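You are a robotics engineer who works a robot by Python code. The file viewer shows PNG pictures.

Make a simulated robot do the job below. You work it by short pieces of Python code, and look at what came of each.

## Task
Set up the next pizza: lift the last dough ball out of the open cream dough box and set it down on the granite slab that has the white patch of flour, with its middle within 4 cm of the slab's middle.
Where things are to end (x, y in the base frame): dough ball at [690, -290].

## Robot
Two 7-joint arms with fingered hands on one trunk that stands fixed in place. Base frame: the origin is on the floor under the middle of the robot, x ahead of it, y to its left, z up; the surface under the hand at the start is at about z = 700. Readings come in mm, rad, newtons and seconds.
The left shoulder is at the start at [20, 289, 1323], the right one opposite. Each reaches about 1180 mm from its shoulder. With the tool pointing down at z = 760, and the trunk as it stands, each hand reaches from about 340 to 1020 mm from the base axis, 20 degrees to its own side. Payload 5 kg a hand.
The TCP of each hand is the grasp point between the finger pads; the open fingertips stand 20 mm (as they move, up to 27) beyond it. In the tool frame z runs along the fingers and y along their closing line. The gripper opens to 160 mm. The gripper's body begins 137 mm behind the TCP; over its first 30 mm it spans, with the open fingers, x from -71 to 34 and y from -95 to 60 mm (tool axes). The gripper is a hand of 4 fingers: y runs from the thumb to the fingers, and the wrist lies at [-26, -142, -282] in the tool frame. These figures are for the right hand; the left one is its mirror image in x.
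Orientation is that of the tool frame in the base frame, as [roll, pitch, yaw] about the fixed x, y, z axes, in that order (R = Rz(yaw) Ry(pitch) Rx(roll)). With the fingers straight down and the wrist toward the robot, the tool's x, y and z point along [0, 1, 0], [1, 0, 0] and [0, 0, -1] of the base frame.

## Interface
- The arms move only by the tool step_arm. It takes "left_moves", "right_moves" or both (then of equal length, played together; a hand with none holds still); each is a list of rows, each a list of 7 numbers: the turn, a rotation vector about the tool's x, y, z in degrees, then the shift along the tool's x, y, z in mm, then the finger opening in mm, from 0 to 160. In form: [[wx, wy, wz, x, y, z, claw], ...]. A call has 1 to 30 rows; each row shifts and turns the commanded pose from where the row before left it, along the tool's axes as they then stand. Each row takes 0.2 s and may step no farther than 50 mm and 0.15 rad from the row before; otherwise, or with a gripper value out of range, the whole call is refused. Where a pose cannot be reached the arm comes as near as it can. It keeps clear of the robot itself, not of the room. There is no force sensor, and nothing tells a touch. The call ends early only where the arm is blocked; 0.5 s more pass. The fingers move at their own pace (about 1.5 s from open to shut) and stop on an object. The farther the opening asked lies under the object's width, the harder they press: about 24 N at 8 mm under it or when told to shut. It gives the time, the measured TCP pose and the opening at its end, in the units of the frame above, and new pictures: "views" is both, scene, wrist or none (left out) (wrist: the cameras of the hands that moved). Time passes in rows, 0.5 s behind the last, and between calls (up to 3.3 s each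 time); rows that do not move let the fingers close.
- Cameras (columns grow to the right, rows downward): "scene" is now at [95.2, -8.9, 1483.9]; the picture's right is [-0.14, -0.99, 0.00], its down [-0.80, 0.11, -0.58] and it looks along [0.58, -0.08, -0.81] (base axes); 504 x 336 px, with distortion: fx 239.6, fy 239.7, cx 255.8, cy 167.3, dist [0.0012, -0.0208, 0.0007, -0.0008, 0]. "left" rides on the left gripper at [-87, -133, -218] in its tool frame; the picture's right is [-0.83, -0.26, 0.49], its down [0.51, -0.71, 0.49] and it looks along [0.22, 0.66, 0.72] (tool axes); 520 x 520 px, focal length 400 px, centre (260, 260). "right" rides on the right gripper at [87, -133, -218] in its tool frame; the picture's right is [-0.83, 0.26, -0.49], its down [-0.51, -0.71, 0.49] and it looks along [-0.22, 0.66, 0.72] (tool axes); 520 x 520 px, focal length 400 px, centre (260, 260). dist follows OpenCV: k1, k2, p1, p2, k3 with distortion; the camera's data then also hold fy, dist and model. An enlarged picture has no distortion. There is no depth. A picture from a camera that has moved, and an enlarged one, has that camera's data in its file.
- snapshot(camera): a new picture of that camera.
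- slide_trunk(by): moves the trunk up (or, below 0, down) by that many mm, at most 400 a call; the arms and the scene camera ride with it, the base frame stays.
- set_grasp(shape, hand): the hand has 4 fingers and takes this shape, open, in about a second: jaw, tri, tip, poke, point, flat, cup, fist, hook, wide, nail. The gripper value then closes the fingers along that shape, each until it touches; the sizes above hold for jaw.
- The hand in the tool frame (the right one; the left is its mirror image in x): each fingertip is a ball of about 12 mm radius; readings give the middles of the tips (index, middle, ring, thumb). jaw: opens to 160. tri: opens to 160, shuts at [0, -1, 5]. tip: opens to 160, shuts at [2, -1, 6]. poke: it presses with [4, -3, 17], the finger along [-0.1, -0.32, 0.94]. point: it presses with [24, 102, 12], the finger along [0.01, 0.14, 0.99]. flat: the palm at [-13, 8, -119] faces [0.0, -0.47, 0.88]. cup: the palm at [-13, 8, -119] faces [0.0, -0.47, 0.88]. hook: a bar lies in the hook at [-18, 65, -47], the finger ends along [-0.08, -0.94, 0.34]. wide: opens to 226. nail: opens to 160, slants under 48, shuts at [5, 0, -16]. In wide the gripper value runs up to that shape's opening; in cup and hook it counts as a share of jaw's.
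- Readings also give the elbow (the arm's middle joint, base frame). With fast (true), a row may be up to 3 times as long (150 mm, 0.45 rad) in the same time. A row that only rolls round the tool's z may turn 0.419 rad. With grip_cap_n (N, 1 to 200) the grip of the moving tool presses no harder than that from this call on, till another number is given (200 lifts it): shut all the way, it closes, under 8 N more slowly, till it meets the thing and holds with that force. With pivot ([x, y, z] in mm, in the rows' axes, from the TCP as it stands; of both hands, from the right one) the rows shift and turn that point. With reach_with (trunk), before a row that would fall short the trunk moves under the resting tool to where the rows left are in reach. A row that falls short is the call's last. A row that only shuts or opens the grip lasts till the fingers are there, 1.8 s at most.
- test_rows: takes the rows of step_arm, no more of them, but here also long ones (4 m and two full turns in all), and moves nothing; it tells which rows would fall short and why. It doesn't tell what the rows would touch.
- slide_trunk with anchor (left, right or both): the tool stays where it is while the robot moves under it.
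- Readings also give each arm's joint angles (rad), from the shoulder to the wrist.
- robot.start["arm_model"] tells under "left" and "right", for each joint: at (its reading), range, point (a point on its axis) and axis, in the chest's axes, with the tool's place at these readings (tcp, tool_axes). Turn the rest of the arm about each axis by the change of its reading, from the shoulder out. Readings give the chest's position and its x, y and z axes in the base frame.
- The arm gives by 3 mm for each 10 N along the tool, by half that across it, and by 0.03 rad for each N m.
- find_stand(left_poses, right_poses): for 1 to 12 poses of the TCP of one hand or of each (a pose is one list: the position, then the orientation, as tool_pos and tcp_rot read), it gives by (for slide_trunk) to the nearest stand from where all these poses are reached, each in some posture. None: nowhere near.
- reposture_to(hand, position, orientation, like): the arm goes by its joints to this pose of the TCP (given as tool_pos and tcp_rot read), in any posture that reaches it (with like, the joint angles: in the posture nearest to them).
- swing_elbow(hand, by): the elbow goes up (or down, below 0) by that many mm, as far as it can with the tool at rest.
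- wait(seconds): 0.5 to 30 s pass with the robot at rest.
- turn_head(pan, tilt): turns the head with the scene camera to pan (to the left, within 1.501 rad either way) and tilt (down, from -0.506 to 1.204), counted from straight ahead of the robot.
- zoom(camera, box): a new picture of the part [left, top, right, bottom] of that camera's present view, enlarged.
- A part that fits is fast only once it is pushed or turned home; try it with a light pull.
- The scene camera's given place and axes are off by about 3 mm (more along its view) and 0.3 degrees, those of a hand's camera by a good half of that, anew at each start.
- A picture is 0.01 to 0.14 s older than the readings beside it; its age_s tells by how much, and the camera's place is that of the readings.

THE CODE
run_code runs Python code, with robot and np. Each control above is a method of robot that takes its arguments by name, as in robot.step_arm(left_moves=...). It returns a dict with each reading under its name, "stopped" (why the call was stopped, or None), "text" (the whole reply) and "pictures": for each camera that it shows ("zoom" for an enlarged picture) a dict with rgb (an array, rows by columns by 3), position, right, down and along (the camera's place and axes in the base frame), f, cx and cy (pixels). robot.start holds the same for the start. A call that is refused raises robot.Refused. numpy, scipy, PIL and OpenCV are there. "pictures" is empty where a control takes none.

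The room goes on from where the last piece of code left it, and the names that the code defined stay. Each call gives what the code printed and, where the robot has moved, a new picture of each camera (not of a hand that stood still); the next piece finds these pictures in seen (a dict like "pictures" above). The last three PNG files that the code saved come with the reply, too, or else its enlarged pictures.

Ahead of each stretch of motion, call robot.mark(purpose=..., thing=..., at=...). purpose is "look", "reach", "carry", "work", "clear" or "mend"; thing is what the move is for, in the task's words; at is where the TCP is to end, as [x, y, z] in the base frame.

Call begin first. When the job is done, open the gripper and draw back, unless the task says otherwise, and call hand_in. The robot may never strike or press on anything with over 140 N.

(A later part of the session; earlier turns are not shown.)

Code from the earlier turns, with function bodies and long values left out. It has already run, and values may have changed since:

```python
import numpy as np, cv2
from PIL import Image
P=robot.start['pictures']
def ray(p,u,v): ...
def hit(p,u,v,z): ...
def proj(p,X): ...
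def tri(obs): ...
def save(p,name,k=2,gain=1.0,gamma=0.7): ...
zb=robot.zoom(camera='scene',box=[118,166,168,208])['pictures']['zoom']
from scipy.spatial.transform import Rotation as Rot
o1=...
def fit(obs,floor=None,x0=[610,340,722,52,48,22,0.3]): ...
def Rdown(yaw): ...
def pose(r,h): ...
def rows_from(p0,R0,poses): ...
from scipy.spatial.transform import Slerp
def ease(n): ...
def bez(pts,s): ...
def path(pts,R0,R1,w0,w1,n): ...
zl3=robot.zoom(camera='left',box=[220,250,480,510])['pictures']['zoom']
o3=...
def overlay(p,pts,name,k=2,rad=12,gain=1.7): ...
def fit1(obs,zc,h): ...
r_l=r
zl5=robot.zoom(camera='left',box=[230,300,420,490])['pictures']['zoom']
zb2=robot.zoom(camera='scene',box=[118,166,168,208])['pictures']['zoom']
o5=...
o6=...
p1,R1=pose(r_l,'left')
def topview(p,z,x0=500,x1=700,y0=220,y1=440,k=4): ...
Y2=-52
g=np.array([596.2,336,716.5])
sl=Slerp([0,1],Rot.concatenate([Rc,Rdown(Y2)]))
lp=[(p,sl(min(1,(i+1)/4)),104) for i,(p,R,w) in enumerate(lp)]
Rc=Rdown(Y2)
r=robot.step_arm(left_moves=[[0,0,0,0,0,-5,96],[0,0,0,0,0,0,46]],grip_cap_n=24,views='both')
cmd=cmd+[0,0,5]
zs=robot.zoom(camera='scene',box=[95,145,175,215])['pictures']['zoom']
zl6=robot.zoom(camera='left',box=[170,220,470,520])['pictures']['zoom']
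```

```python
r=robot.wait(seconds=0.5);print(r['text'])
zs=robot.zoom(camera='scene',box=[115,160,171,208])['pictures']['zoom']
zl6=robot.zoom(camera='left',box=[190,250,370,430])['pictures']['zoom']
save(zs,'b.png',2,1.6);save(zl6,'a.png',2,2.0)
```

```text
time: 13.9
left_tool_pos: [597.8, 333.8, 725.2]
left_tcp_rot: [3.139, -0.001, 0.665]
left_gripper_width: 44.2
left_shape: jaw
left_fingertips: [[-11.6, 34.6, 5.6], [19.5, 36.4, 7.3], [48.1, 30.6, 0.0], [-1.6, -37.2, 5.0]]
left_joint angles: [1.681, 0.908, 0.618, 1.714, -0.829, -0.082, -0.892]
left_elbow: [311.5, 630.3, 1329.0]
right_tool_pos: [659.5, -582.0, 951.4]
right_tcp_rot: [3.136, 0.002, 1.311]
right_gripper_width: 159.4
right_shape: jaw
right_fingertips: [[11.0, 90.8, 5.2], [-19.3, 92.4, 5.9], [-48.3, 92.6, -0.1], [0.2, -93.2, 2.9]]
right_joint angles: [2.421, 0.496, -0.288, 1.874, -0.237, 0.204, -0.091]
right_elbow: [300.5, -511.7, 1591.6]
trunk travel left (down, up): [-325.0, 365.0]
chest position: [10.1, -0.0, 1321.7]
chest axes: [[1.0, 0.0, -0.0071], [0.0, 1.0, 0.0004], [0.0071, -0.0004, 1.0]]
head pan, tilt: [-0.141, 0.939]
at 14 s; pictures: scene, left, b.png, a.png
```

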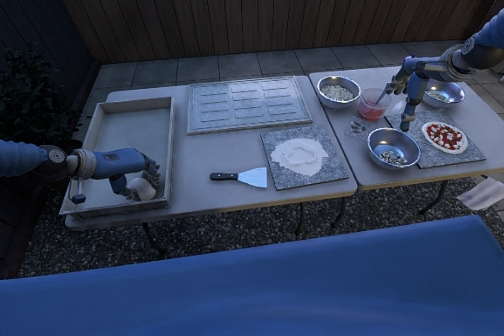

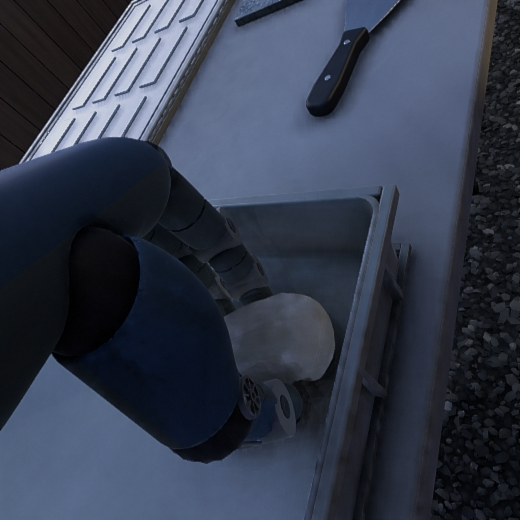

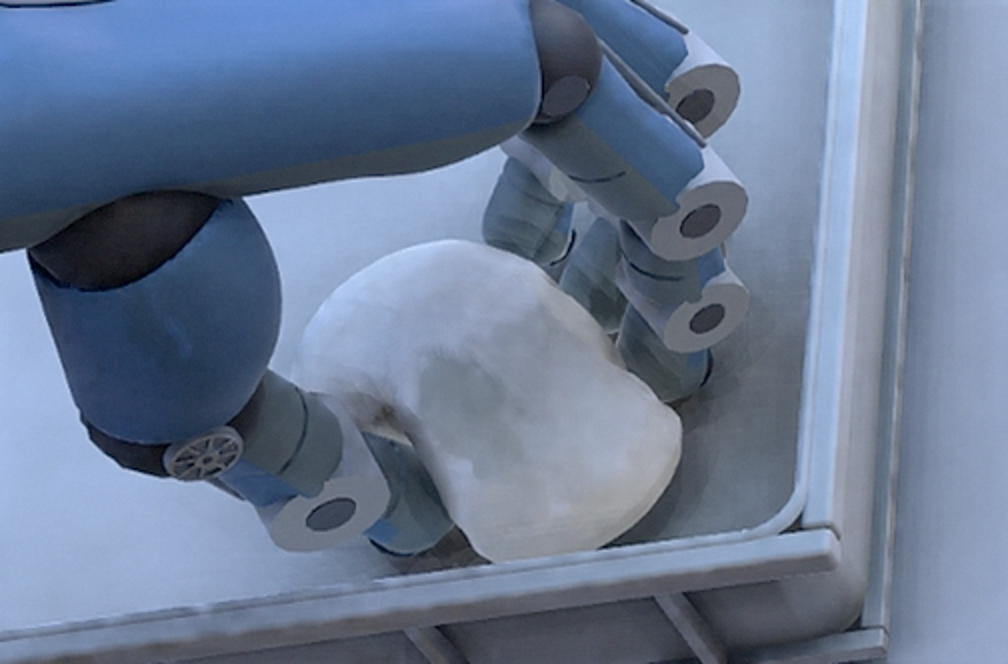

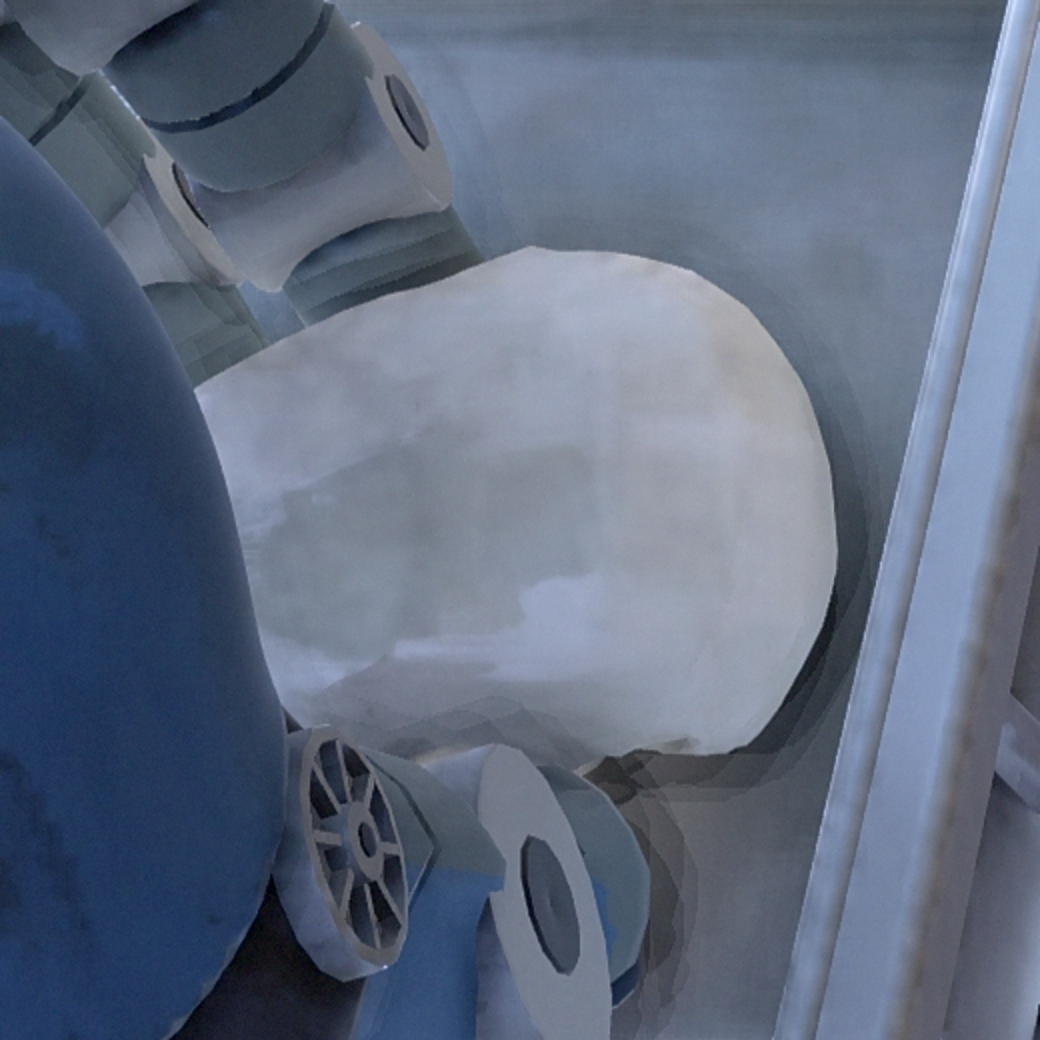

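```python
robot.mark(purpose='carry',thing='dough ball',at=[684,-296,735])
rows=[[0,0,0,0,0,-d,40] for d in (3,6,10,14,17,17,14,9)]
r=robot.step_arm(left_moves=rows,views='both');print(r['text']);cmd=cmd+[0,0,90]
zs=robot.zoom(camera='scene',box=[85,130,175,210])['pictures']['zoom']
zl6=robot.zoom(camera='left',box=[170,220,470,520])['pictures']['zoom']
save(zs,'b.png',2,1.6);save(zl6,'a.png',2,2.0)
```

```text
time: 16.2
left_tool_pos: [596.7, 334.3, 812.9]
left_tcp_rot: [3.141, -0.001, 0.665]
left_gripper_width: 39.1
left_shape: jaw
left_fingertips: [[-10.6, 30.6, 6.1], [19.3, 32.7, 6.6], [48.4, 28.0, 0.2], [-1.3, -34.9, 4.8]]
left_joint angles: [1.965, 0.906, 0.445, 1.845, -0.812, -0.117, -0.81]
left_elbow: [299.8, 632.0, 1402.0]
right_tool_pos: [659.9, -581.9, 951.1]
right_tcp_rot: [3.136, 0.002, 1.311]
right_gripper_width: 159.4
right_shape: jaw
right_fingertips: [[11.0, 90.8, 5.2], [-19.3, 92.4, 5.9], [-48.3, 92.6, -0.1], [0.2, -93.2, 2.9]]
right_joint angles: [2.421, 0.496, -0.288, 1.874, -0.237, 0.204, -0.091]
right_elbow: [300.5, -511.7, 1591.6]
left joints allow a turn about the tool's z of: [2.967, -6.283]
trunk travel left (down, up): [-325.0, 365.0]
chest position: [10.5, 0.1, 1321.7]
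chest axes: [[1.0, 0.0, -0.0074], [0.0, 1.0, 0.0003], [0.0074, -0.0003, 1.0]]
head pan, tilt: [-0.141, 0.939]
at 16 s; pictures: scene, left, b.png, a.png
```

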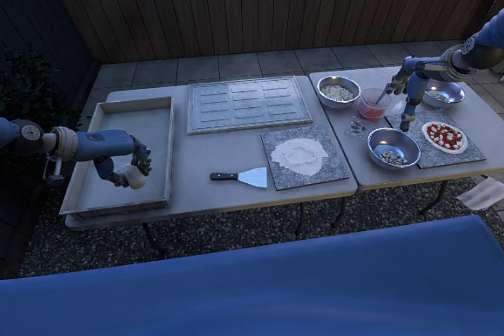

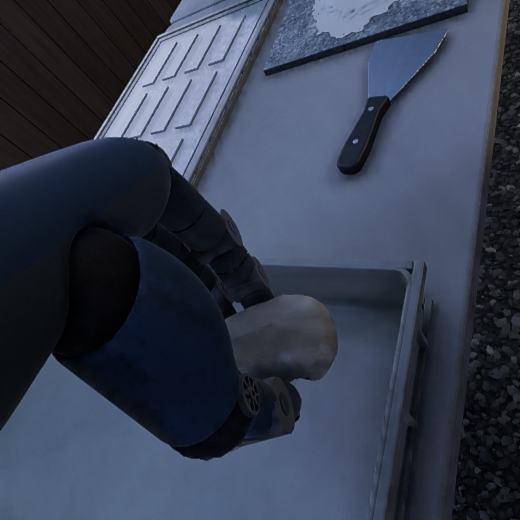

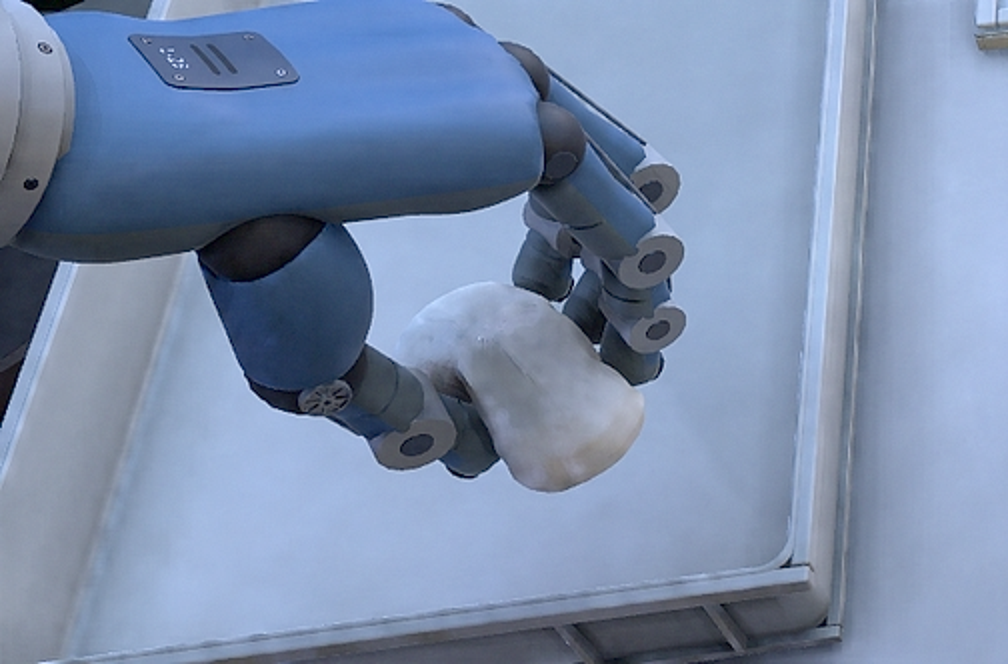

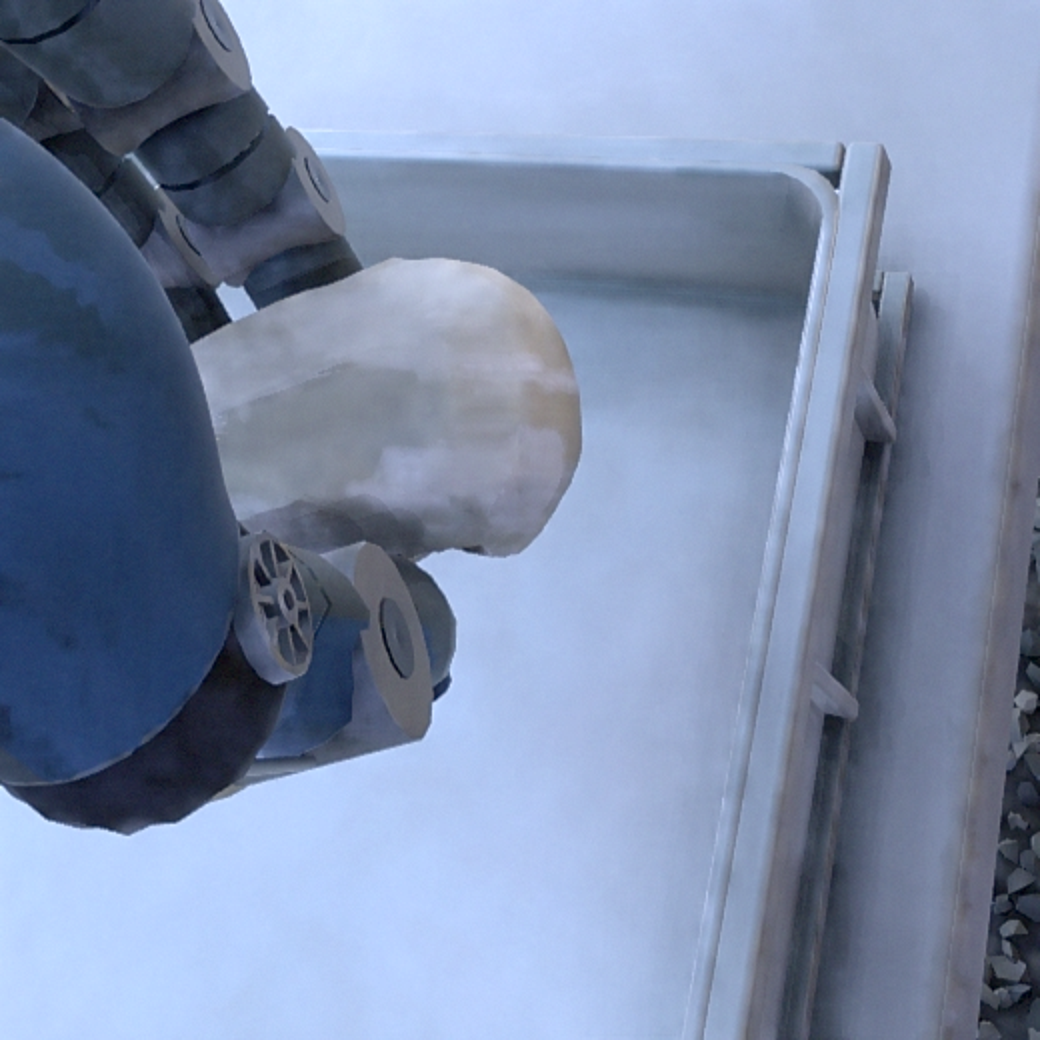

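```python
end=np.array([689,-293,730.5])
ctrl=[cmd,[606,270,850],[650,-20,840],[689,-293,860],[689,-293,800],end]
ss=np.linspace(0,1,400);pts=np.array([bez(ctrl,s) for s in ss]);al=np.r_[0,np.cumsum(np.linalg.norm(np.diff(pts,axis=0),axis=1))]
n=26
t=(np.arange(n)+0.5)/n;v=np.minimum(1,np.minimum(t/0.18,(1-t)/0.35+0.04));u=np.cumsum(v)/v.sum()*al[-1]
lp=[(np.array([np.interp(a,al,pts[:,k]) for k in range(3)]),Rdown(Y2+4*a/al[-1]),40) for a in u]
rows=rows_from(cmd,Rc,lp)
print(np.array([p for p,_,_ in lp]).round().tolist(),max(np.linalg.norm(x[3:6]) for x in rows))
t=robot.test_rows(left_moves=rows);print(t['text'])
if 'every row is in reach' in t['text']:
    robot.mark(purpose='carry',thing='dough ball',at=[689,-293,733])
    r=robot.step_arm(left_moves=rows,views='both');print(r['text']);cmd=end.copy();Rc=lp[-1][1]
    zs=robot.zoom(camera='scene',box=[250,105,360,200])['pictures']['zoom']
    save(zs,'b.png',2,1.3);save(r['pictures']['left'],'a.png',2,1.4)
```

```text
[[597.0, 333.0, 813.0], [598.0, 322.0, 818.0], [601.0, 304.0, 823.0], [605.0, 278.0, 827.0], [610.0, 244.0, 832.0], [615.0, 209.0, 835.0], [620.0, 174.0, 837.0], [626.0, 139.0, 839.0], [631.0, 103.0, 840.0], [636.0, 68.0, 841.0], [641.0, 33.0, 841.0], [647.0, -3.0, 841.0], [652.0, -38.0, 840.0], [657.0, -73.0, 839.0], [662.0, -108.0, 837.0], [667.0, -144.0, 833.0], [672.0, -179.0, 829.0], [677.0, -212.0, 822.0], [682.0, -242.0, 813.0], [685.0, -265.0, 800.0], [687.0, -281.0, 784.0], [689.0, -290.0, 767.0], [689.0, -292.0, 752.0], [689.0, -293.0, 741.0], [689.0, -293.0, 734.0], [689.0, -293.0, 730.0]] 35.7051537736501
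every row is in reach
left fingertips at the last pose, as now bent (base frame): [[703.0, -325.0, 726.0], [727.0, -304.0, 725.0], [745.0, -283.0, 732.0], [666.0, -269.0, 727.0]]
time: 23.0
left_tool_pos: [691.6, -297.2, 734.0]
left_tcp_rot: [-3.138, -0.001, 0.734]
left_gripper_width: 37.8
left_shape: jaw
left_fingertips: [[-11.0, 32.3, 6.2], [19.6, 30.5, 6.9], [48.9, 25.1, 1.1], [-1.0, -37.0, 5.6]]
left_joint angles: [1.339, -0.234, 1.084, 0.904, -1.915, -0.51, 0.649]
left_elbow: [431.8, 155.6, 1210.1]
right_tool_pos: [659.6, -581.7, 950.6]
right_tcp_rot: [3.136, 0.002, 1.311]
right_gripper_width: 159.4
right_shape: jaw
right_fingertips: [[11.0, 90.8, 5.2], [-19.3, 92.4, 5.9], [-48.3, 92.6, -0.1], [0.2, -93.2, 2.9]]
right_joint angles: [2.423, 0.485, -0.29, 1.883, -0.232, 0.211, -0.087]
right_elbow: [302.0, -508.9, 1596.0]
left joints allow a turn about the tool's z of: [0.0, -0.873]
trunk travel left (down, up): [-325.0, 365.0]
chest position: [10.1, -5.9, 1323.0]
chest axes: [[1.0, 0.0, -0.0077], [0.0, 1.0, 0.0045], [0.0077, -0.0045, 1.0]]
head pan, tilt: [-0.141, 0.939]
at 24 s; pictures: scene, left, b.png, a.png
```

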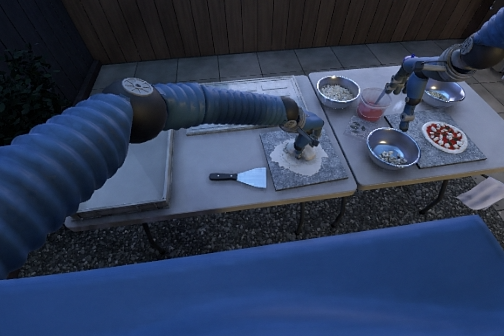

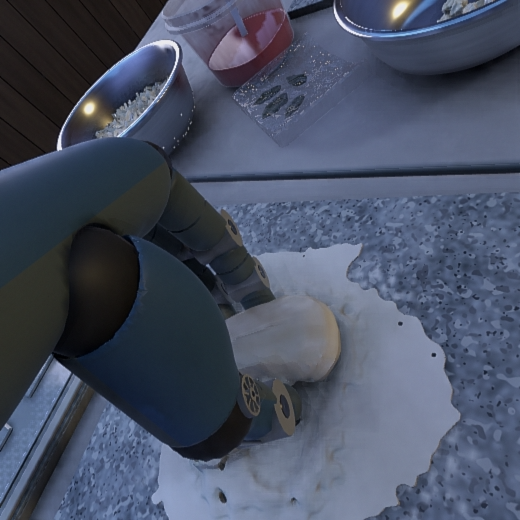

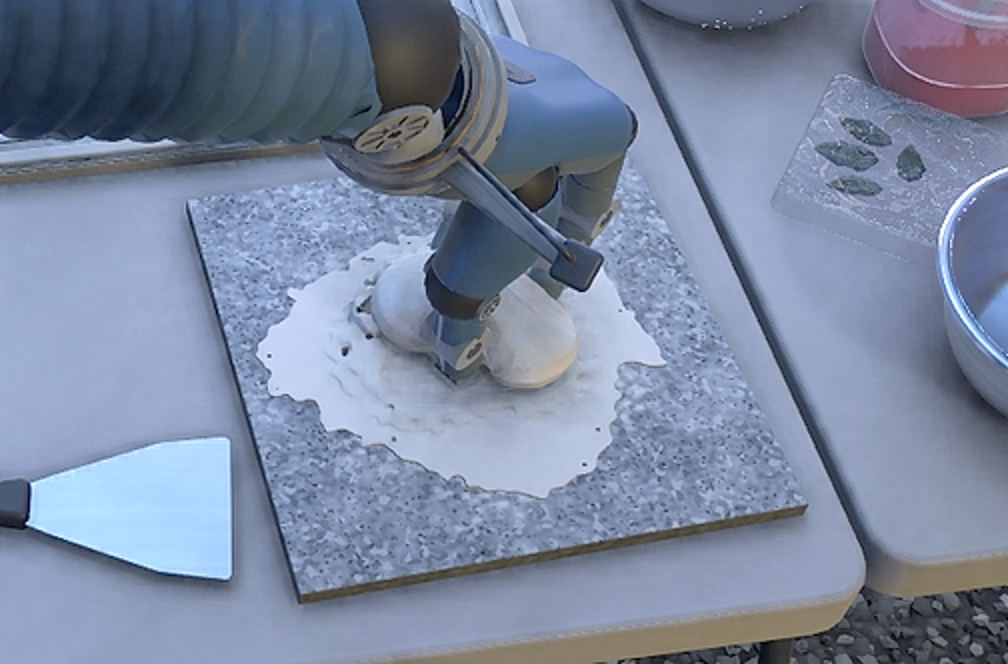

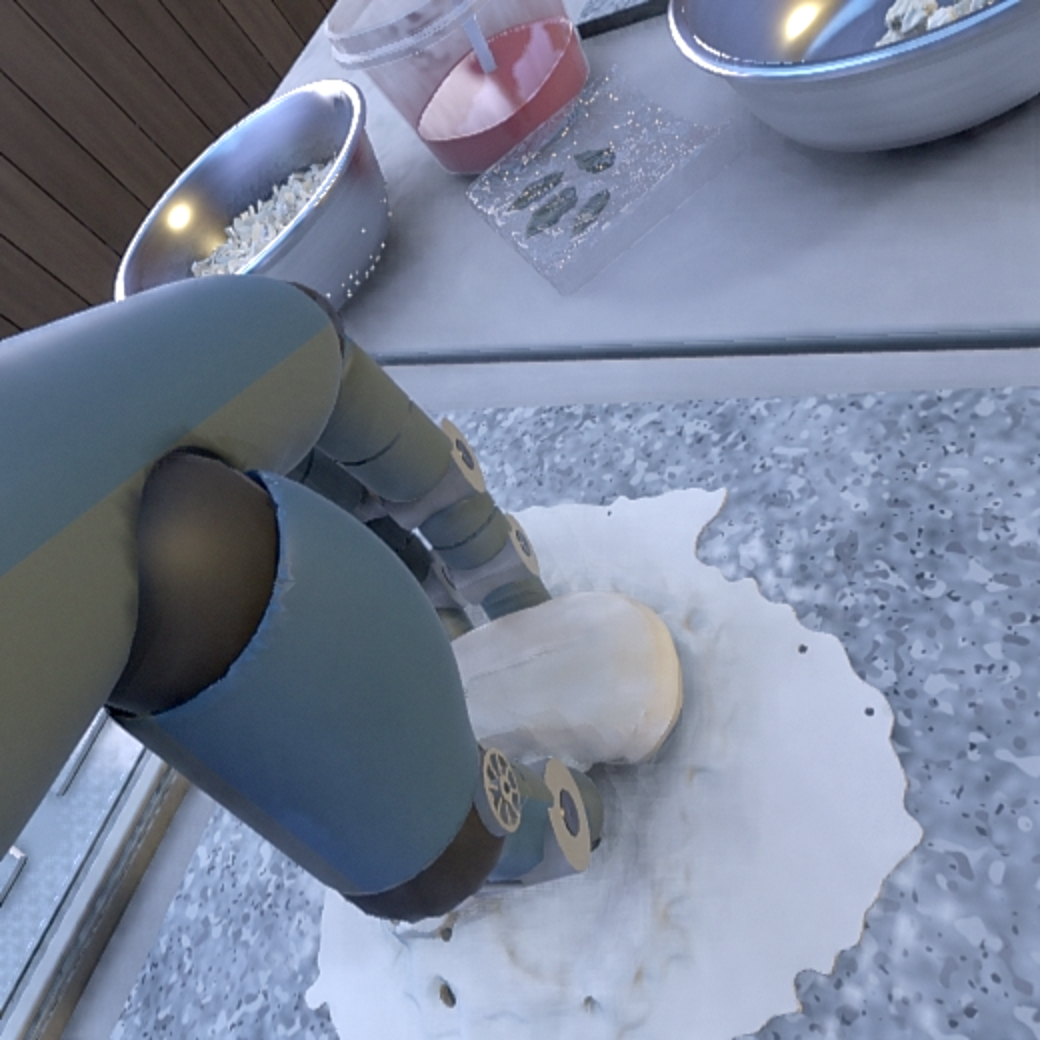

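```python
L7=r['pictures']['left']
print(tri([(L7,724/2,489/2),(zs,666/2,364/2)]))
print(tri([(L7,921/2,835/2),(zs,547/2,497/2)]))
print(tri([(L7,869/2,711/2),(zs,584/2,464/2)]))
print(tri([(L7,447/2,993/2),(zs,345/2,349/2)]))
print(tri([(L7,308/2,997/2),(zs,288/2,293/2)]))
cs=[hit(zs,u/2,v/2,710) for u,v in [(187,200),(806,505),(301,595)]];print(np.round(cs),(cs[0]+cs[1])/2)
```

```text
(array([ 656.88779347, -395.70904096,  708.35272786]), [array([-0.1, -0.4]), array([-0.2,  0.2])])
(array([ 570.1556242 , -295.62492746,  718.09923402]), [array([ 2. , -2.6]), array([-1.5, -0.3])])
(array([ 589.52773408, -323.84544422,  716.0315686 ]), [array([ 0.5, -1. ]), array([-0.6, -0. ])])
(array([ 684.85326276, -207.64767437,  721.69252627]), [array([-0.1, -0. ]), array([0. , 0.1])])
(array([ 737.51466042, -183.89215821,  716.51869883]), [array([1.3, 0.6]), array([-0.1, -0.8])])
[[ 827. -136.  710.]
 [ 549. -441.  710.]
 [ 532. -153.  710.]] [ 688.17244682 -288.26056338  710.        ]
at 24 s; pictures: none, as the robot has not moved
```

```python
robot.mark(purpose='clear',thing='dough ball',at=[630,-170,900])
r=robot.step_arm(left_moves=[[0,0,0,0,0,1,55],[0,0,0,0,0,0,120]],views='both');print(r['text']);cmd=cmd+[0,0,-1]
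zs=robot.zoom(camera='scene',box=[260,115,340,190])['pictures']['zoom']
save(zs,'b.png',2,1.2);save(r['pictures']['left'],'a.png',2,1.3)
```

```text
time: 27.2
left_tool_pos: [691.7, -297.3, 732.3]
left_tcp_rot: [3.138, -0.002, 0.73]
left_gripper_width: 121.4
left_shape: jaw
left_fingertips: [[-11.6, 71.9, 6.3], [20.0, 74.3, 5.7], [47.7, 72.9, -0.3], [-0.1, -74.5, 5.0]]
left_joint angles: [1.337, -0.232, 1.079, 0.906, -1.923, -0.497, 0.658]
left_elbow: [432.6, 156.1, 1207.8]
right_tool_pos: [659.6, -581.9, 950.6]
right_tcp_rot: [3.136, 0.002, 1.311]
right_gripper_width: 159.4
right_shape: jaw
right_fingertips: [[11.0, 90.8, 5.2], [-19.3, 92.4, 5.9], [-48.3, 92.6, -0.1], [0.2, -93.2, 2.9]]
right_joint angles: [2.423, 0.485, -0.29, 1.883, -0.232, 0.211, -0.087]
right_elbow: [301.2, -508.5, 1597.4]
left joints allow a turn about the tool's z of: [0.0, -0.873]
trunk travel left (down, up): [-325.0, 365.0]
chest position: [10.1, -5.9, 1322.9]
chest axes: [[1.0, 0.0, -0.0077], [0.0001, 1.0, 0.0045], [0.0077, -0.0045, 1.0]]
head pan, tilt: [-0.141, 0.939]
at 27 s; pictures: scene, left, b.png, a.png
```

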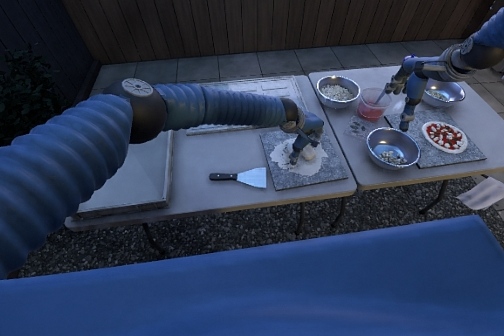

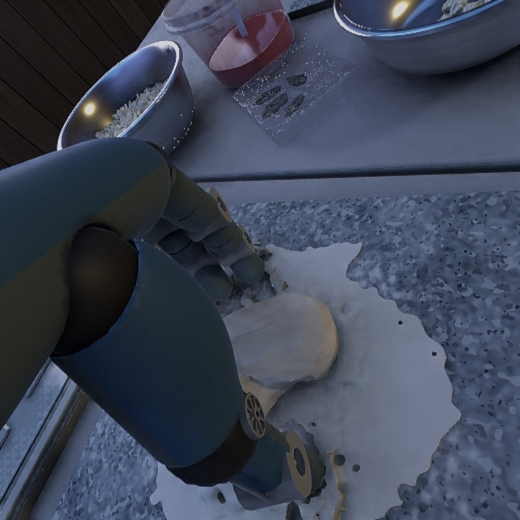

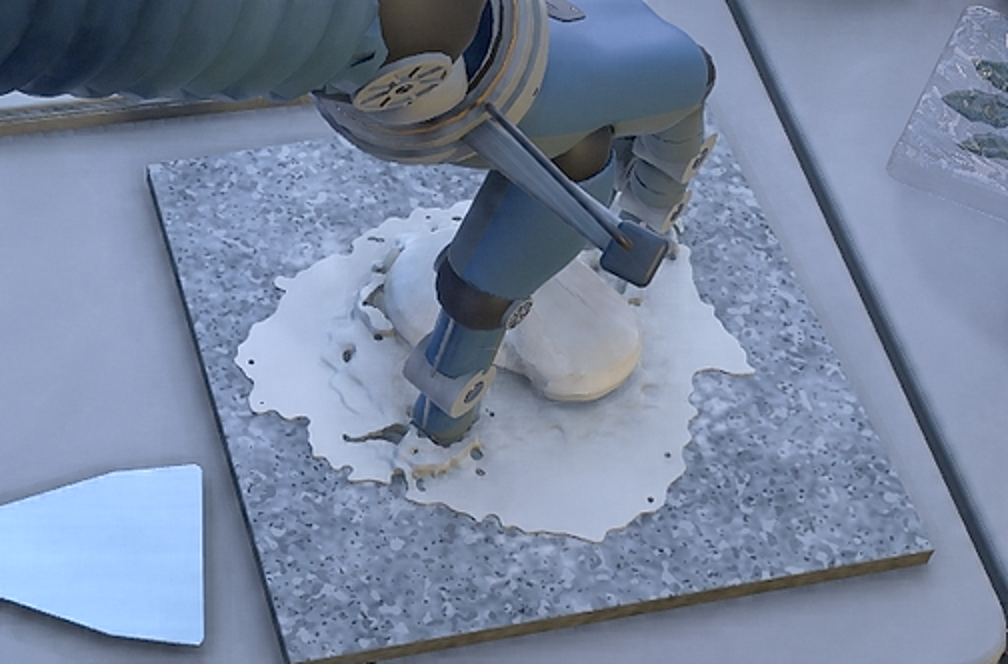

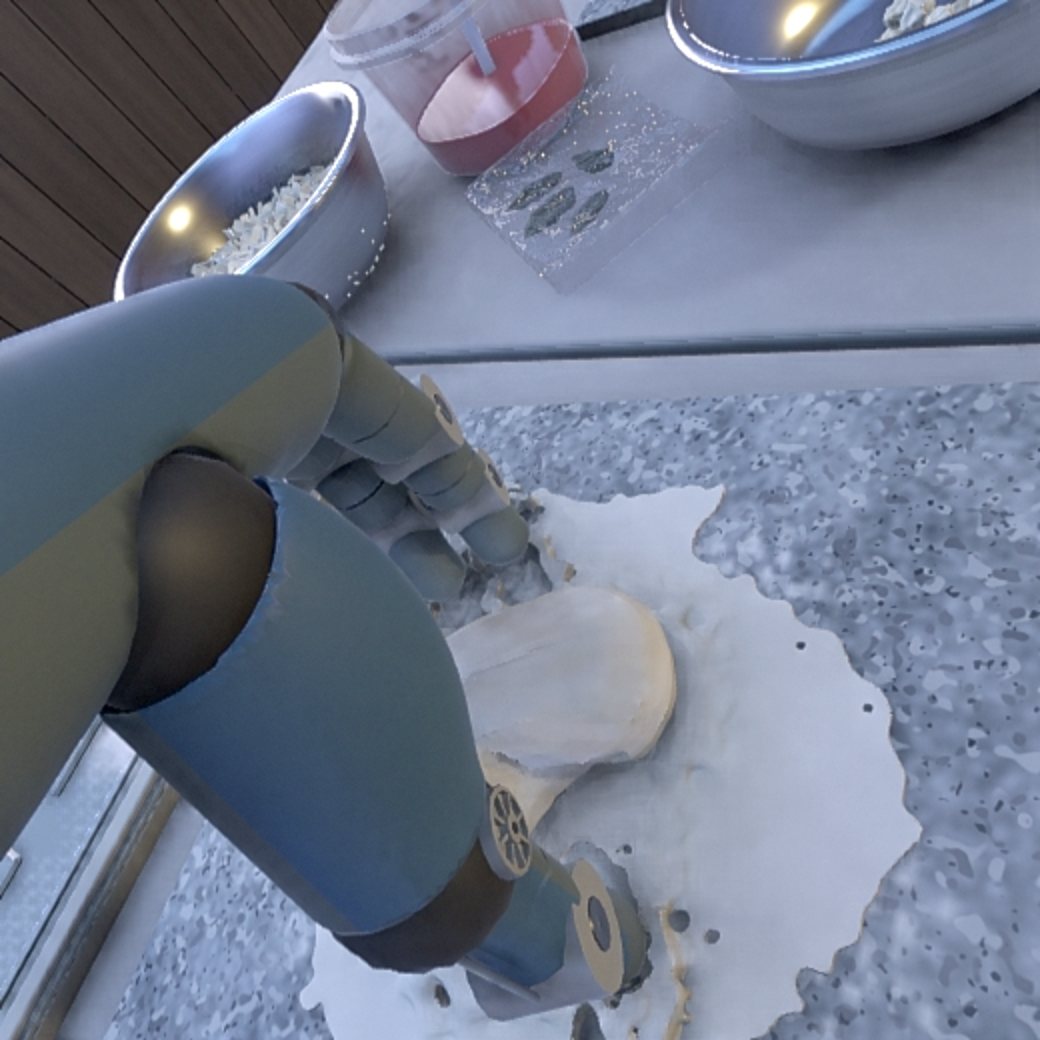

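```python
end=np.array([640,-130,910.])
ctrl=[cmd,cmd+[0,0,90],cmd+[0,0,170],end]
lp=path(ctrl,Rc,Rdown(-38),120,120,10)
rows=rows_from(cmd,Rc,lp)
print(np.array([p for p,_,_ in lp]).round().tolist(),max(np.linalg.norm(x[3:6]) for x in rows))
t=robot.test_rows(left_moves=rows);print(t['text'])
if 'every row is in reach' in t['text'] and max(np.linalg.norm(x[3:6]) for x in rows)<50:
    robot.mark(purpose='clear',thing='dough ball',at=end.tolist())
    r=robot.step_arm(left_moves=rows,views='both');print(r['text']);cmd=end.copy();Rc=lp[-1][1]
    zs=robot.zoom(camera='scene',box=[250,115,355,195])['pictures']['zoom']
    save(zs,'b.png',2,1.2);save(r['pictures']['left'],'a.png',2,1.3)
```

```text
[[689.0, -293.0, 746.0], [689.0, -292.0, 769.0], [688.0, -290.0, 795.0], [686.0, -285.0, 823.0], [683.0, -273.0, 850.0], [677.0, -253.0, 872.0], [669.0, -225.0, 890.0], [659.0, -192.0, 901.0], [649.0, -159.0, 907.0], [640.0, -130.0, 910.0]] 36.24993497925203
every row is in reach
left fingertips at the last pose, as now bent (base frame): [[691.0, -184.0, 906.0], [711.0, -162.0, 906.0], [728.0, -138.0, 912.0], [582.0, -86.0, 907.0]]
time: 30.8
left_tool_pos: [642.0, -131.2, 912.8]
left_tcp_rot: [-3.137, -0.001, 0.909]
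left_gripper_width: 121.0
left_shape: jaw
left_fingertips: [[-11.6, 71.9, 6.3], [18.5, 71.7, 5.4], [48.8, 73.1, 0.2], [-0.1, -74.5, 5.0]]
left_joint angles: [1.705, 0.206, 1.126, 1.719, -2.164, -0.78, 1.203]
left_elbow: [461.7, 352.0, 1370.9]
right_tool_pos: [659.3, -581.7, 950.5]
right_tcp_rot: [3.137, 0.001, 1.311]
right_gripper_width: 159.4
right_shape: jaw
right_fingertips: [[11.0, 90.8, 5.2], [-19.3, 92.4, 5.9], [-48.3, 92.6, -0.1], [0.2, -93.2, 2.9]]
right_joint angles: [2.423, 0.49, -0.29, 1.88, -0.234, 0.206, -0.089]
right_elbow: [302.4, -508.7, 1594.6]
left joints allow a turn about the tool's z of: [0.349, -2.269]
trunk travel left (down, up): [-325.0, 365.0]
chest position: [10.4, -4.7, 1323.4]
chest axes: [[1.0, 0.0002, -0.0079], [-0.0001, 1.0, 0.0033], [0.0079, -0.0033, 1.0]]
head pan, tilt: [-0.141, 0.939]
at 31 s; pictures: scene, left, b.png, a.png
```

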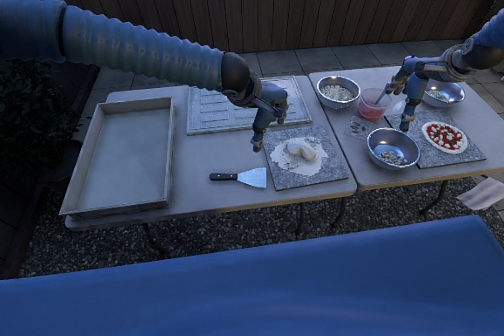

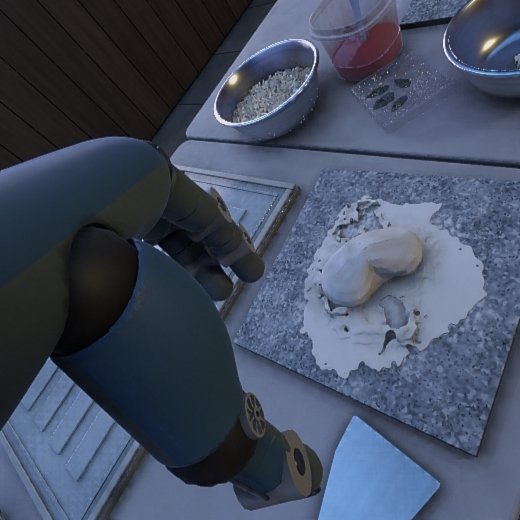

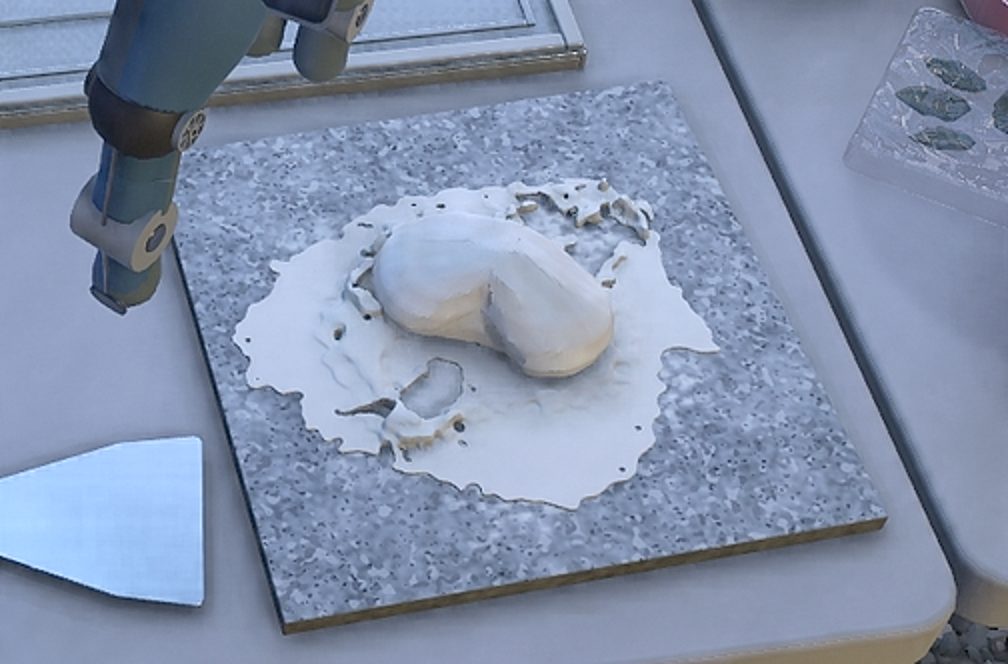

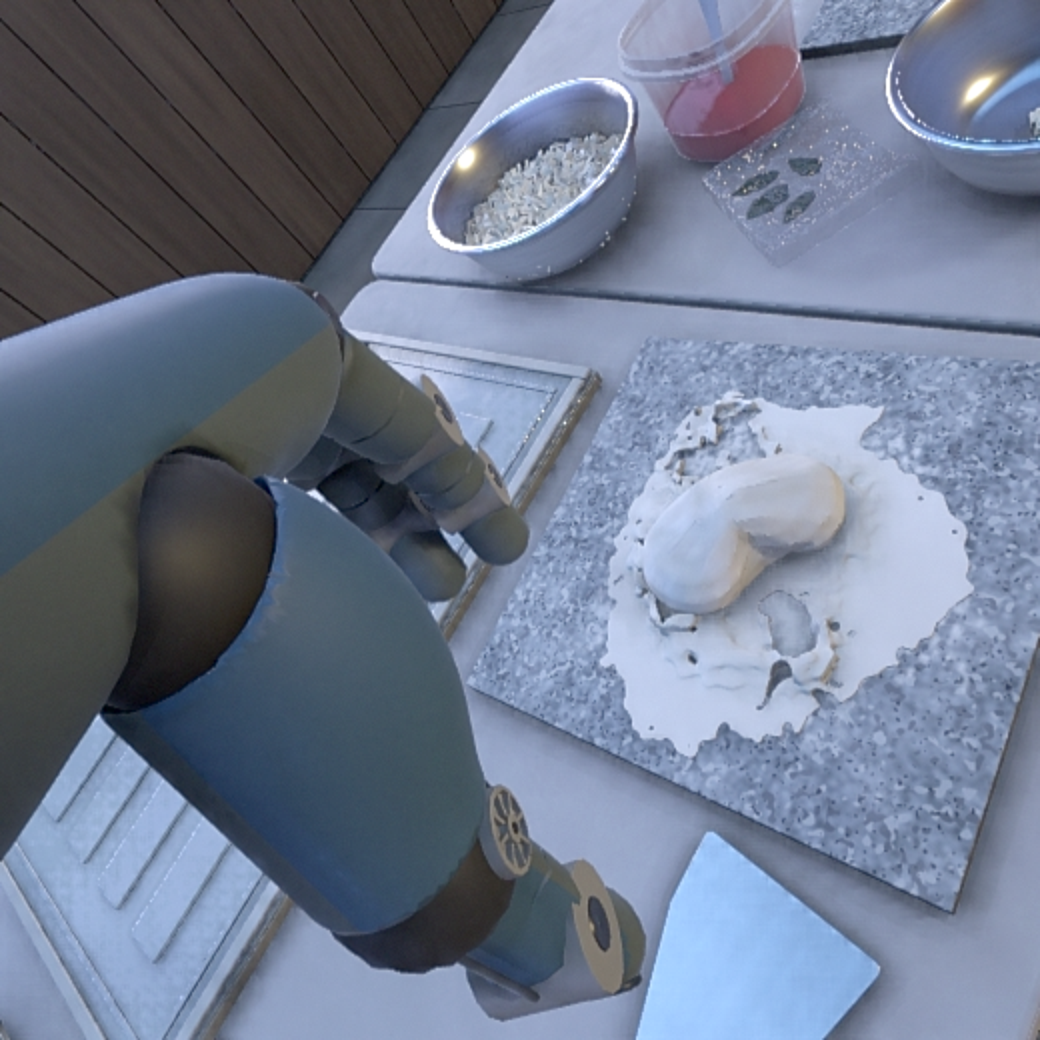

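```python
L8=r['pictures']['left']
def cen(p,o,z):
    pts=np.array([hit(p,u/2,v/2,z)[:2] for u,v in o],np.float32);m=cv2.moments(pts)
    return np.array([m['m10'],m['m01']])/m['m00'],cv2.minAreaRect(pts)[1]
oa=[(373,275),(385,238),(415,218),(460,212),(520,224),(565,252),(600,285),(613,320),(605,355),(570,375),(530,376),(495,348),(450,338),(410,332),(382,310)]
ob=[(643,565),(650,528),(680,495),(725,467),(780,454),(820,460),(843,485),(845,520),(825,548),(775,558),(745,588),(720,610),(680,612),(652,592)]
print('scene',cen(zs,oa,733),'hand',cen(L8,ob,733))
cs=[hit(zs,u/2,v/2,710) for u,v in [(666,81),(886,517),(283,624)]];print('slab middle',((cs[0]+cs[2])/2).round())
a=P['scene']['rgb'];b=r['pictures']['scene']['rgb']
im=np.vstack([a[40:240],b[40:240]]).astype(float)/255
Image.fromarray((np.clip(im*1.3,0,1)**0.8*255).astype(np.uint8)).resize((1260,1000),Image.BICUBIC).save('c.png')
```

```text
scene (array([ 691.93402768, -285.62114057]), (122.56343078613281, 89.78321075439453)) hand (array([ 693.11981334, -281.95393087]), (120.99354553222656, 82.31379699707031))
slab middle [ 687. -289.  710.]
at 31 s; pictures: c.png
```

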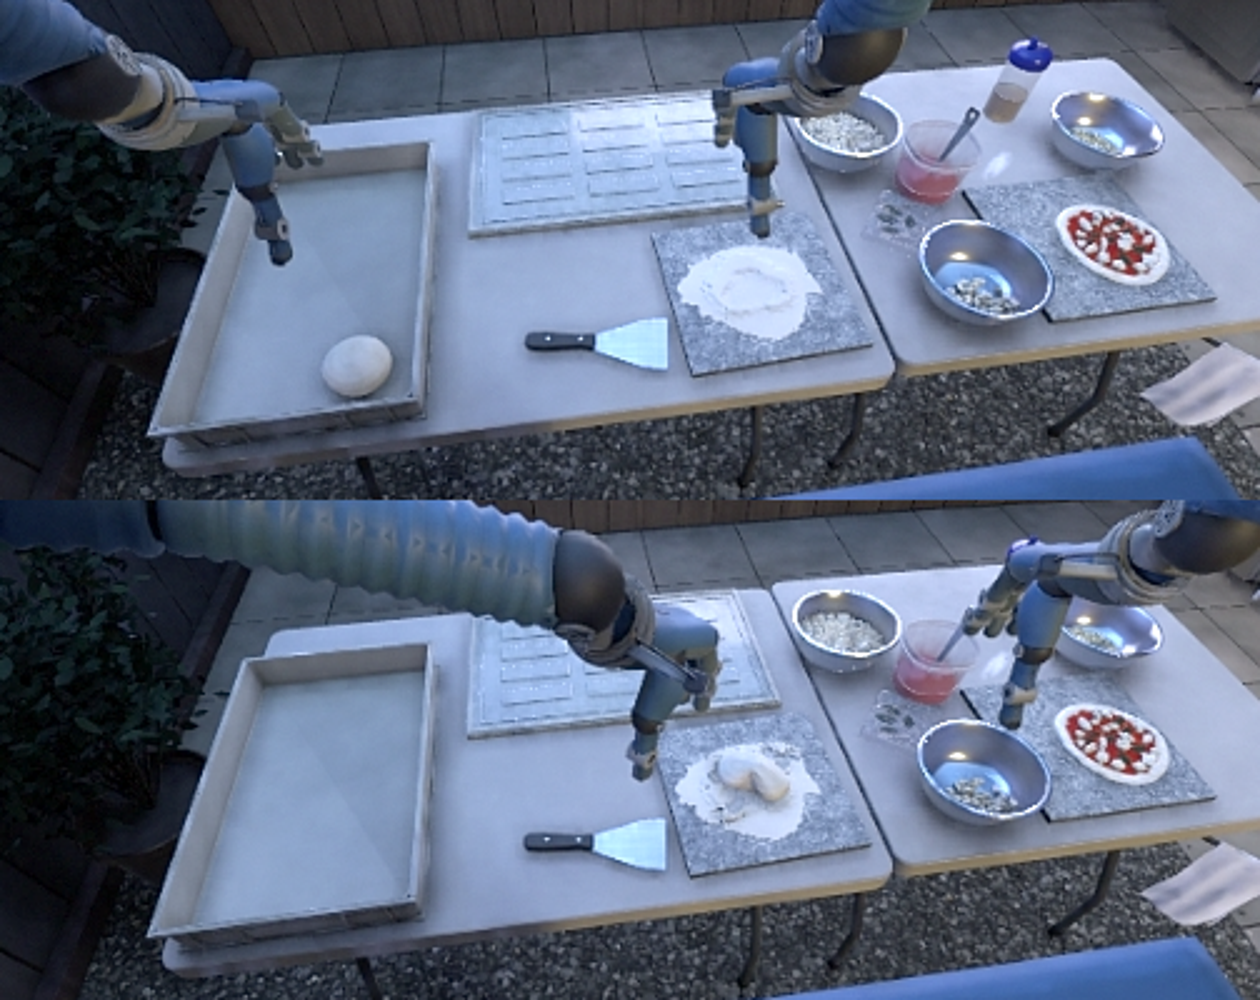

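Request:
hand_in()

```text
Handed in.
```

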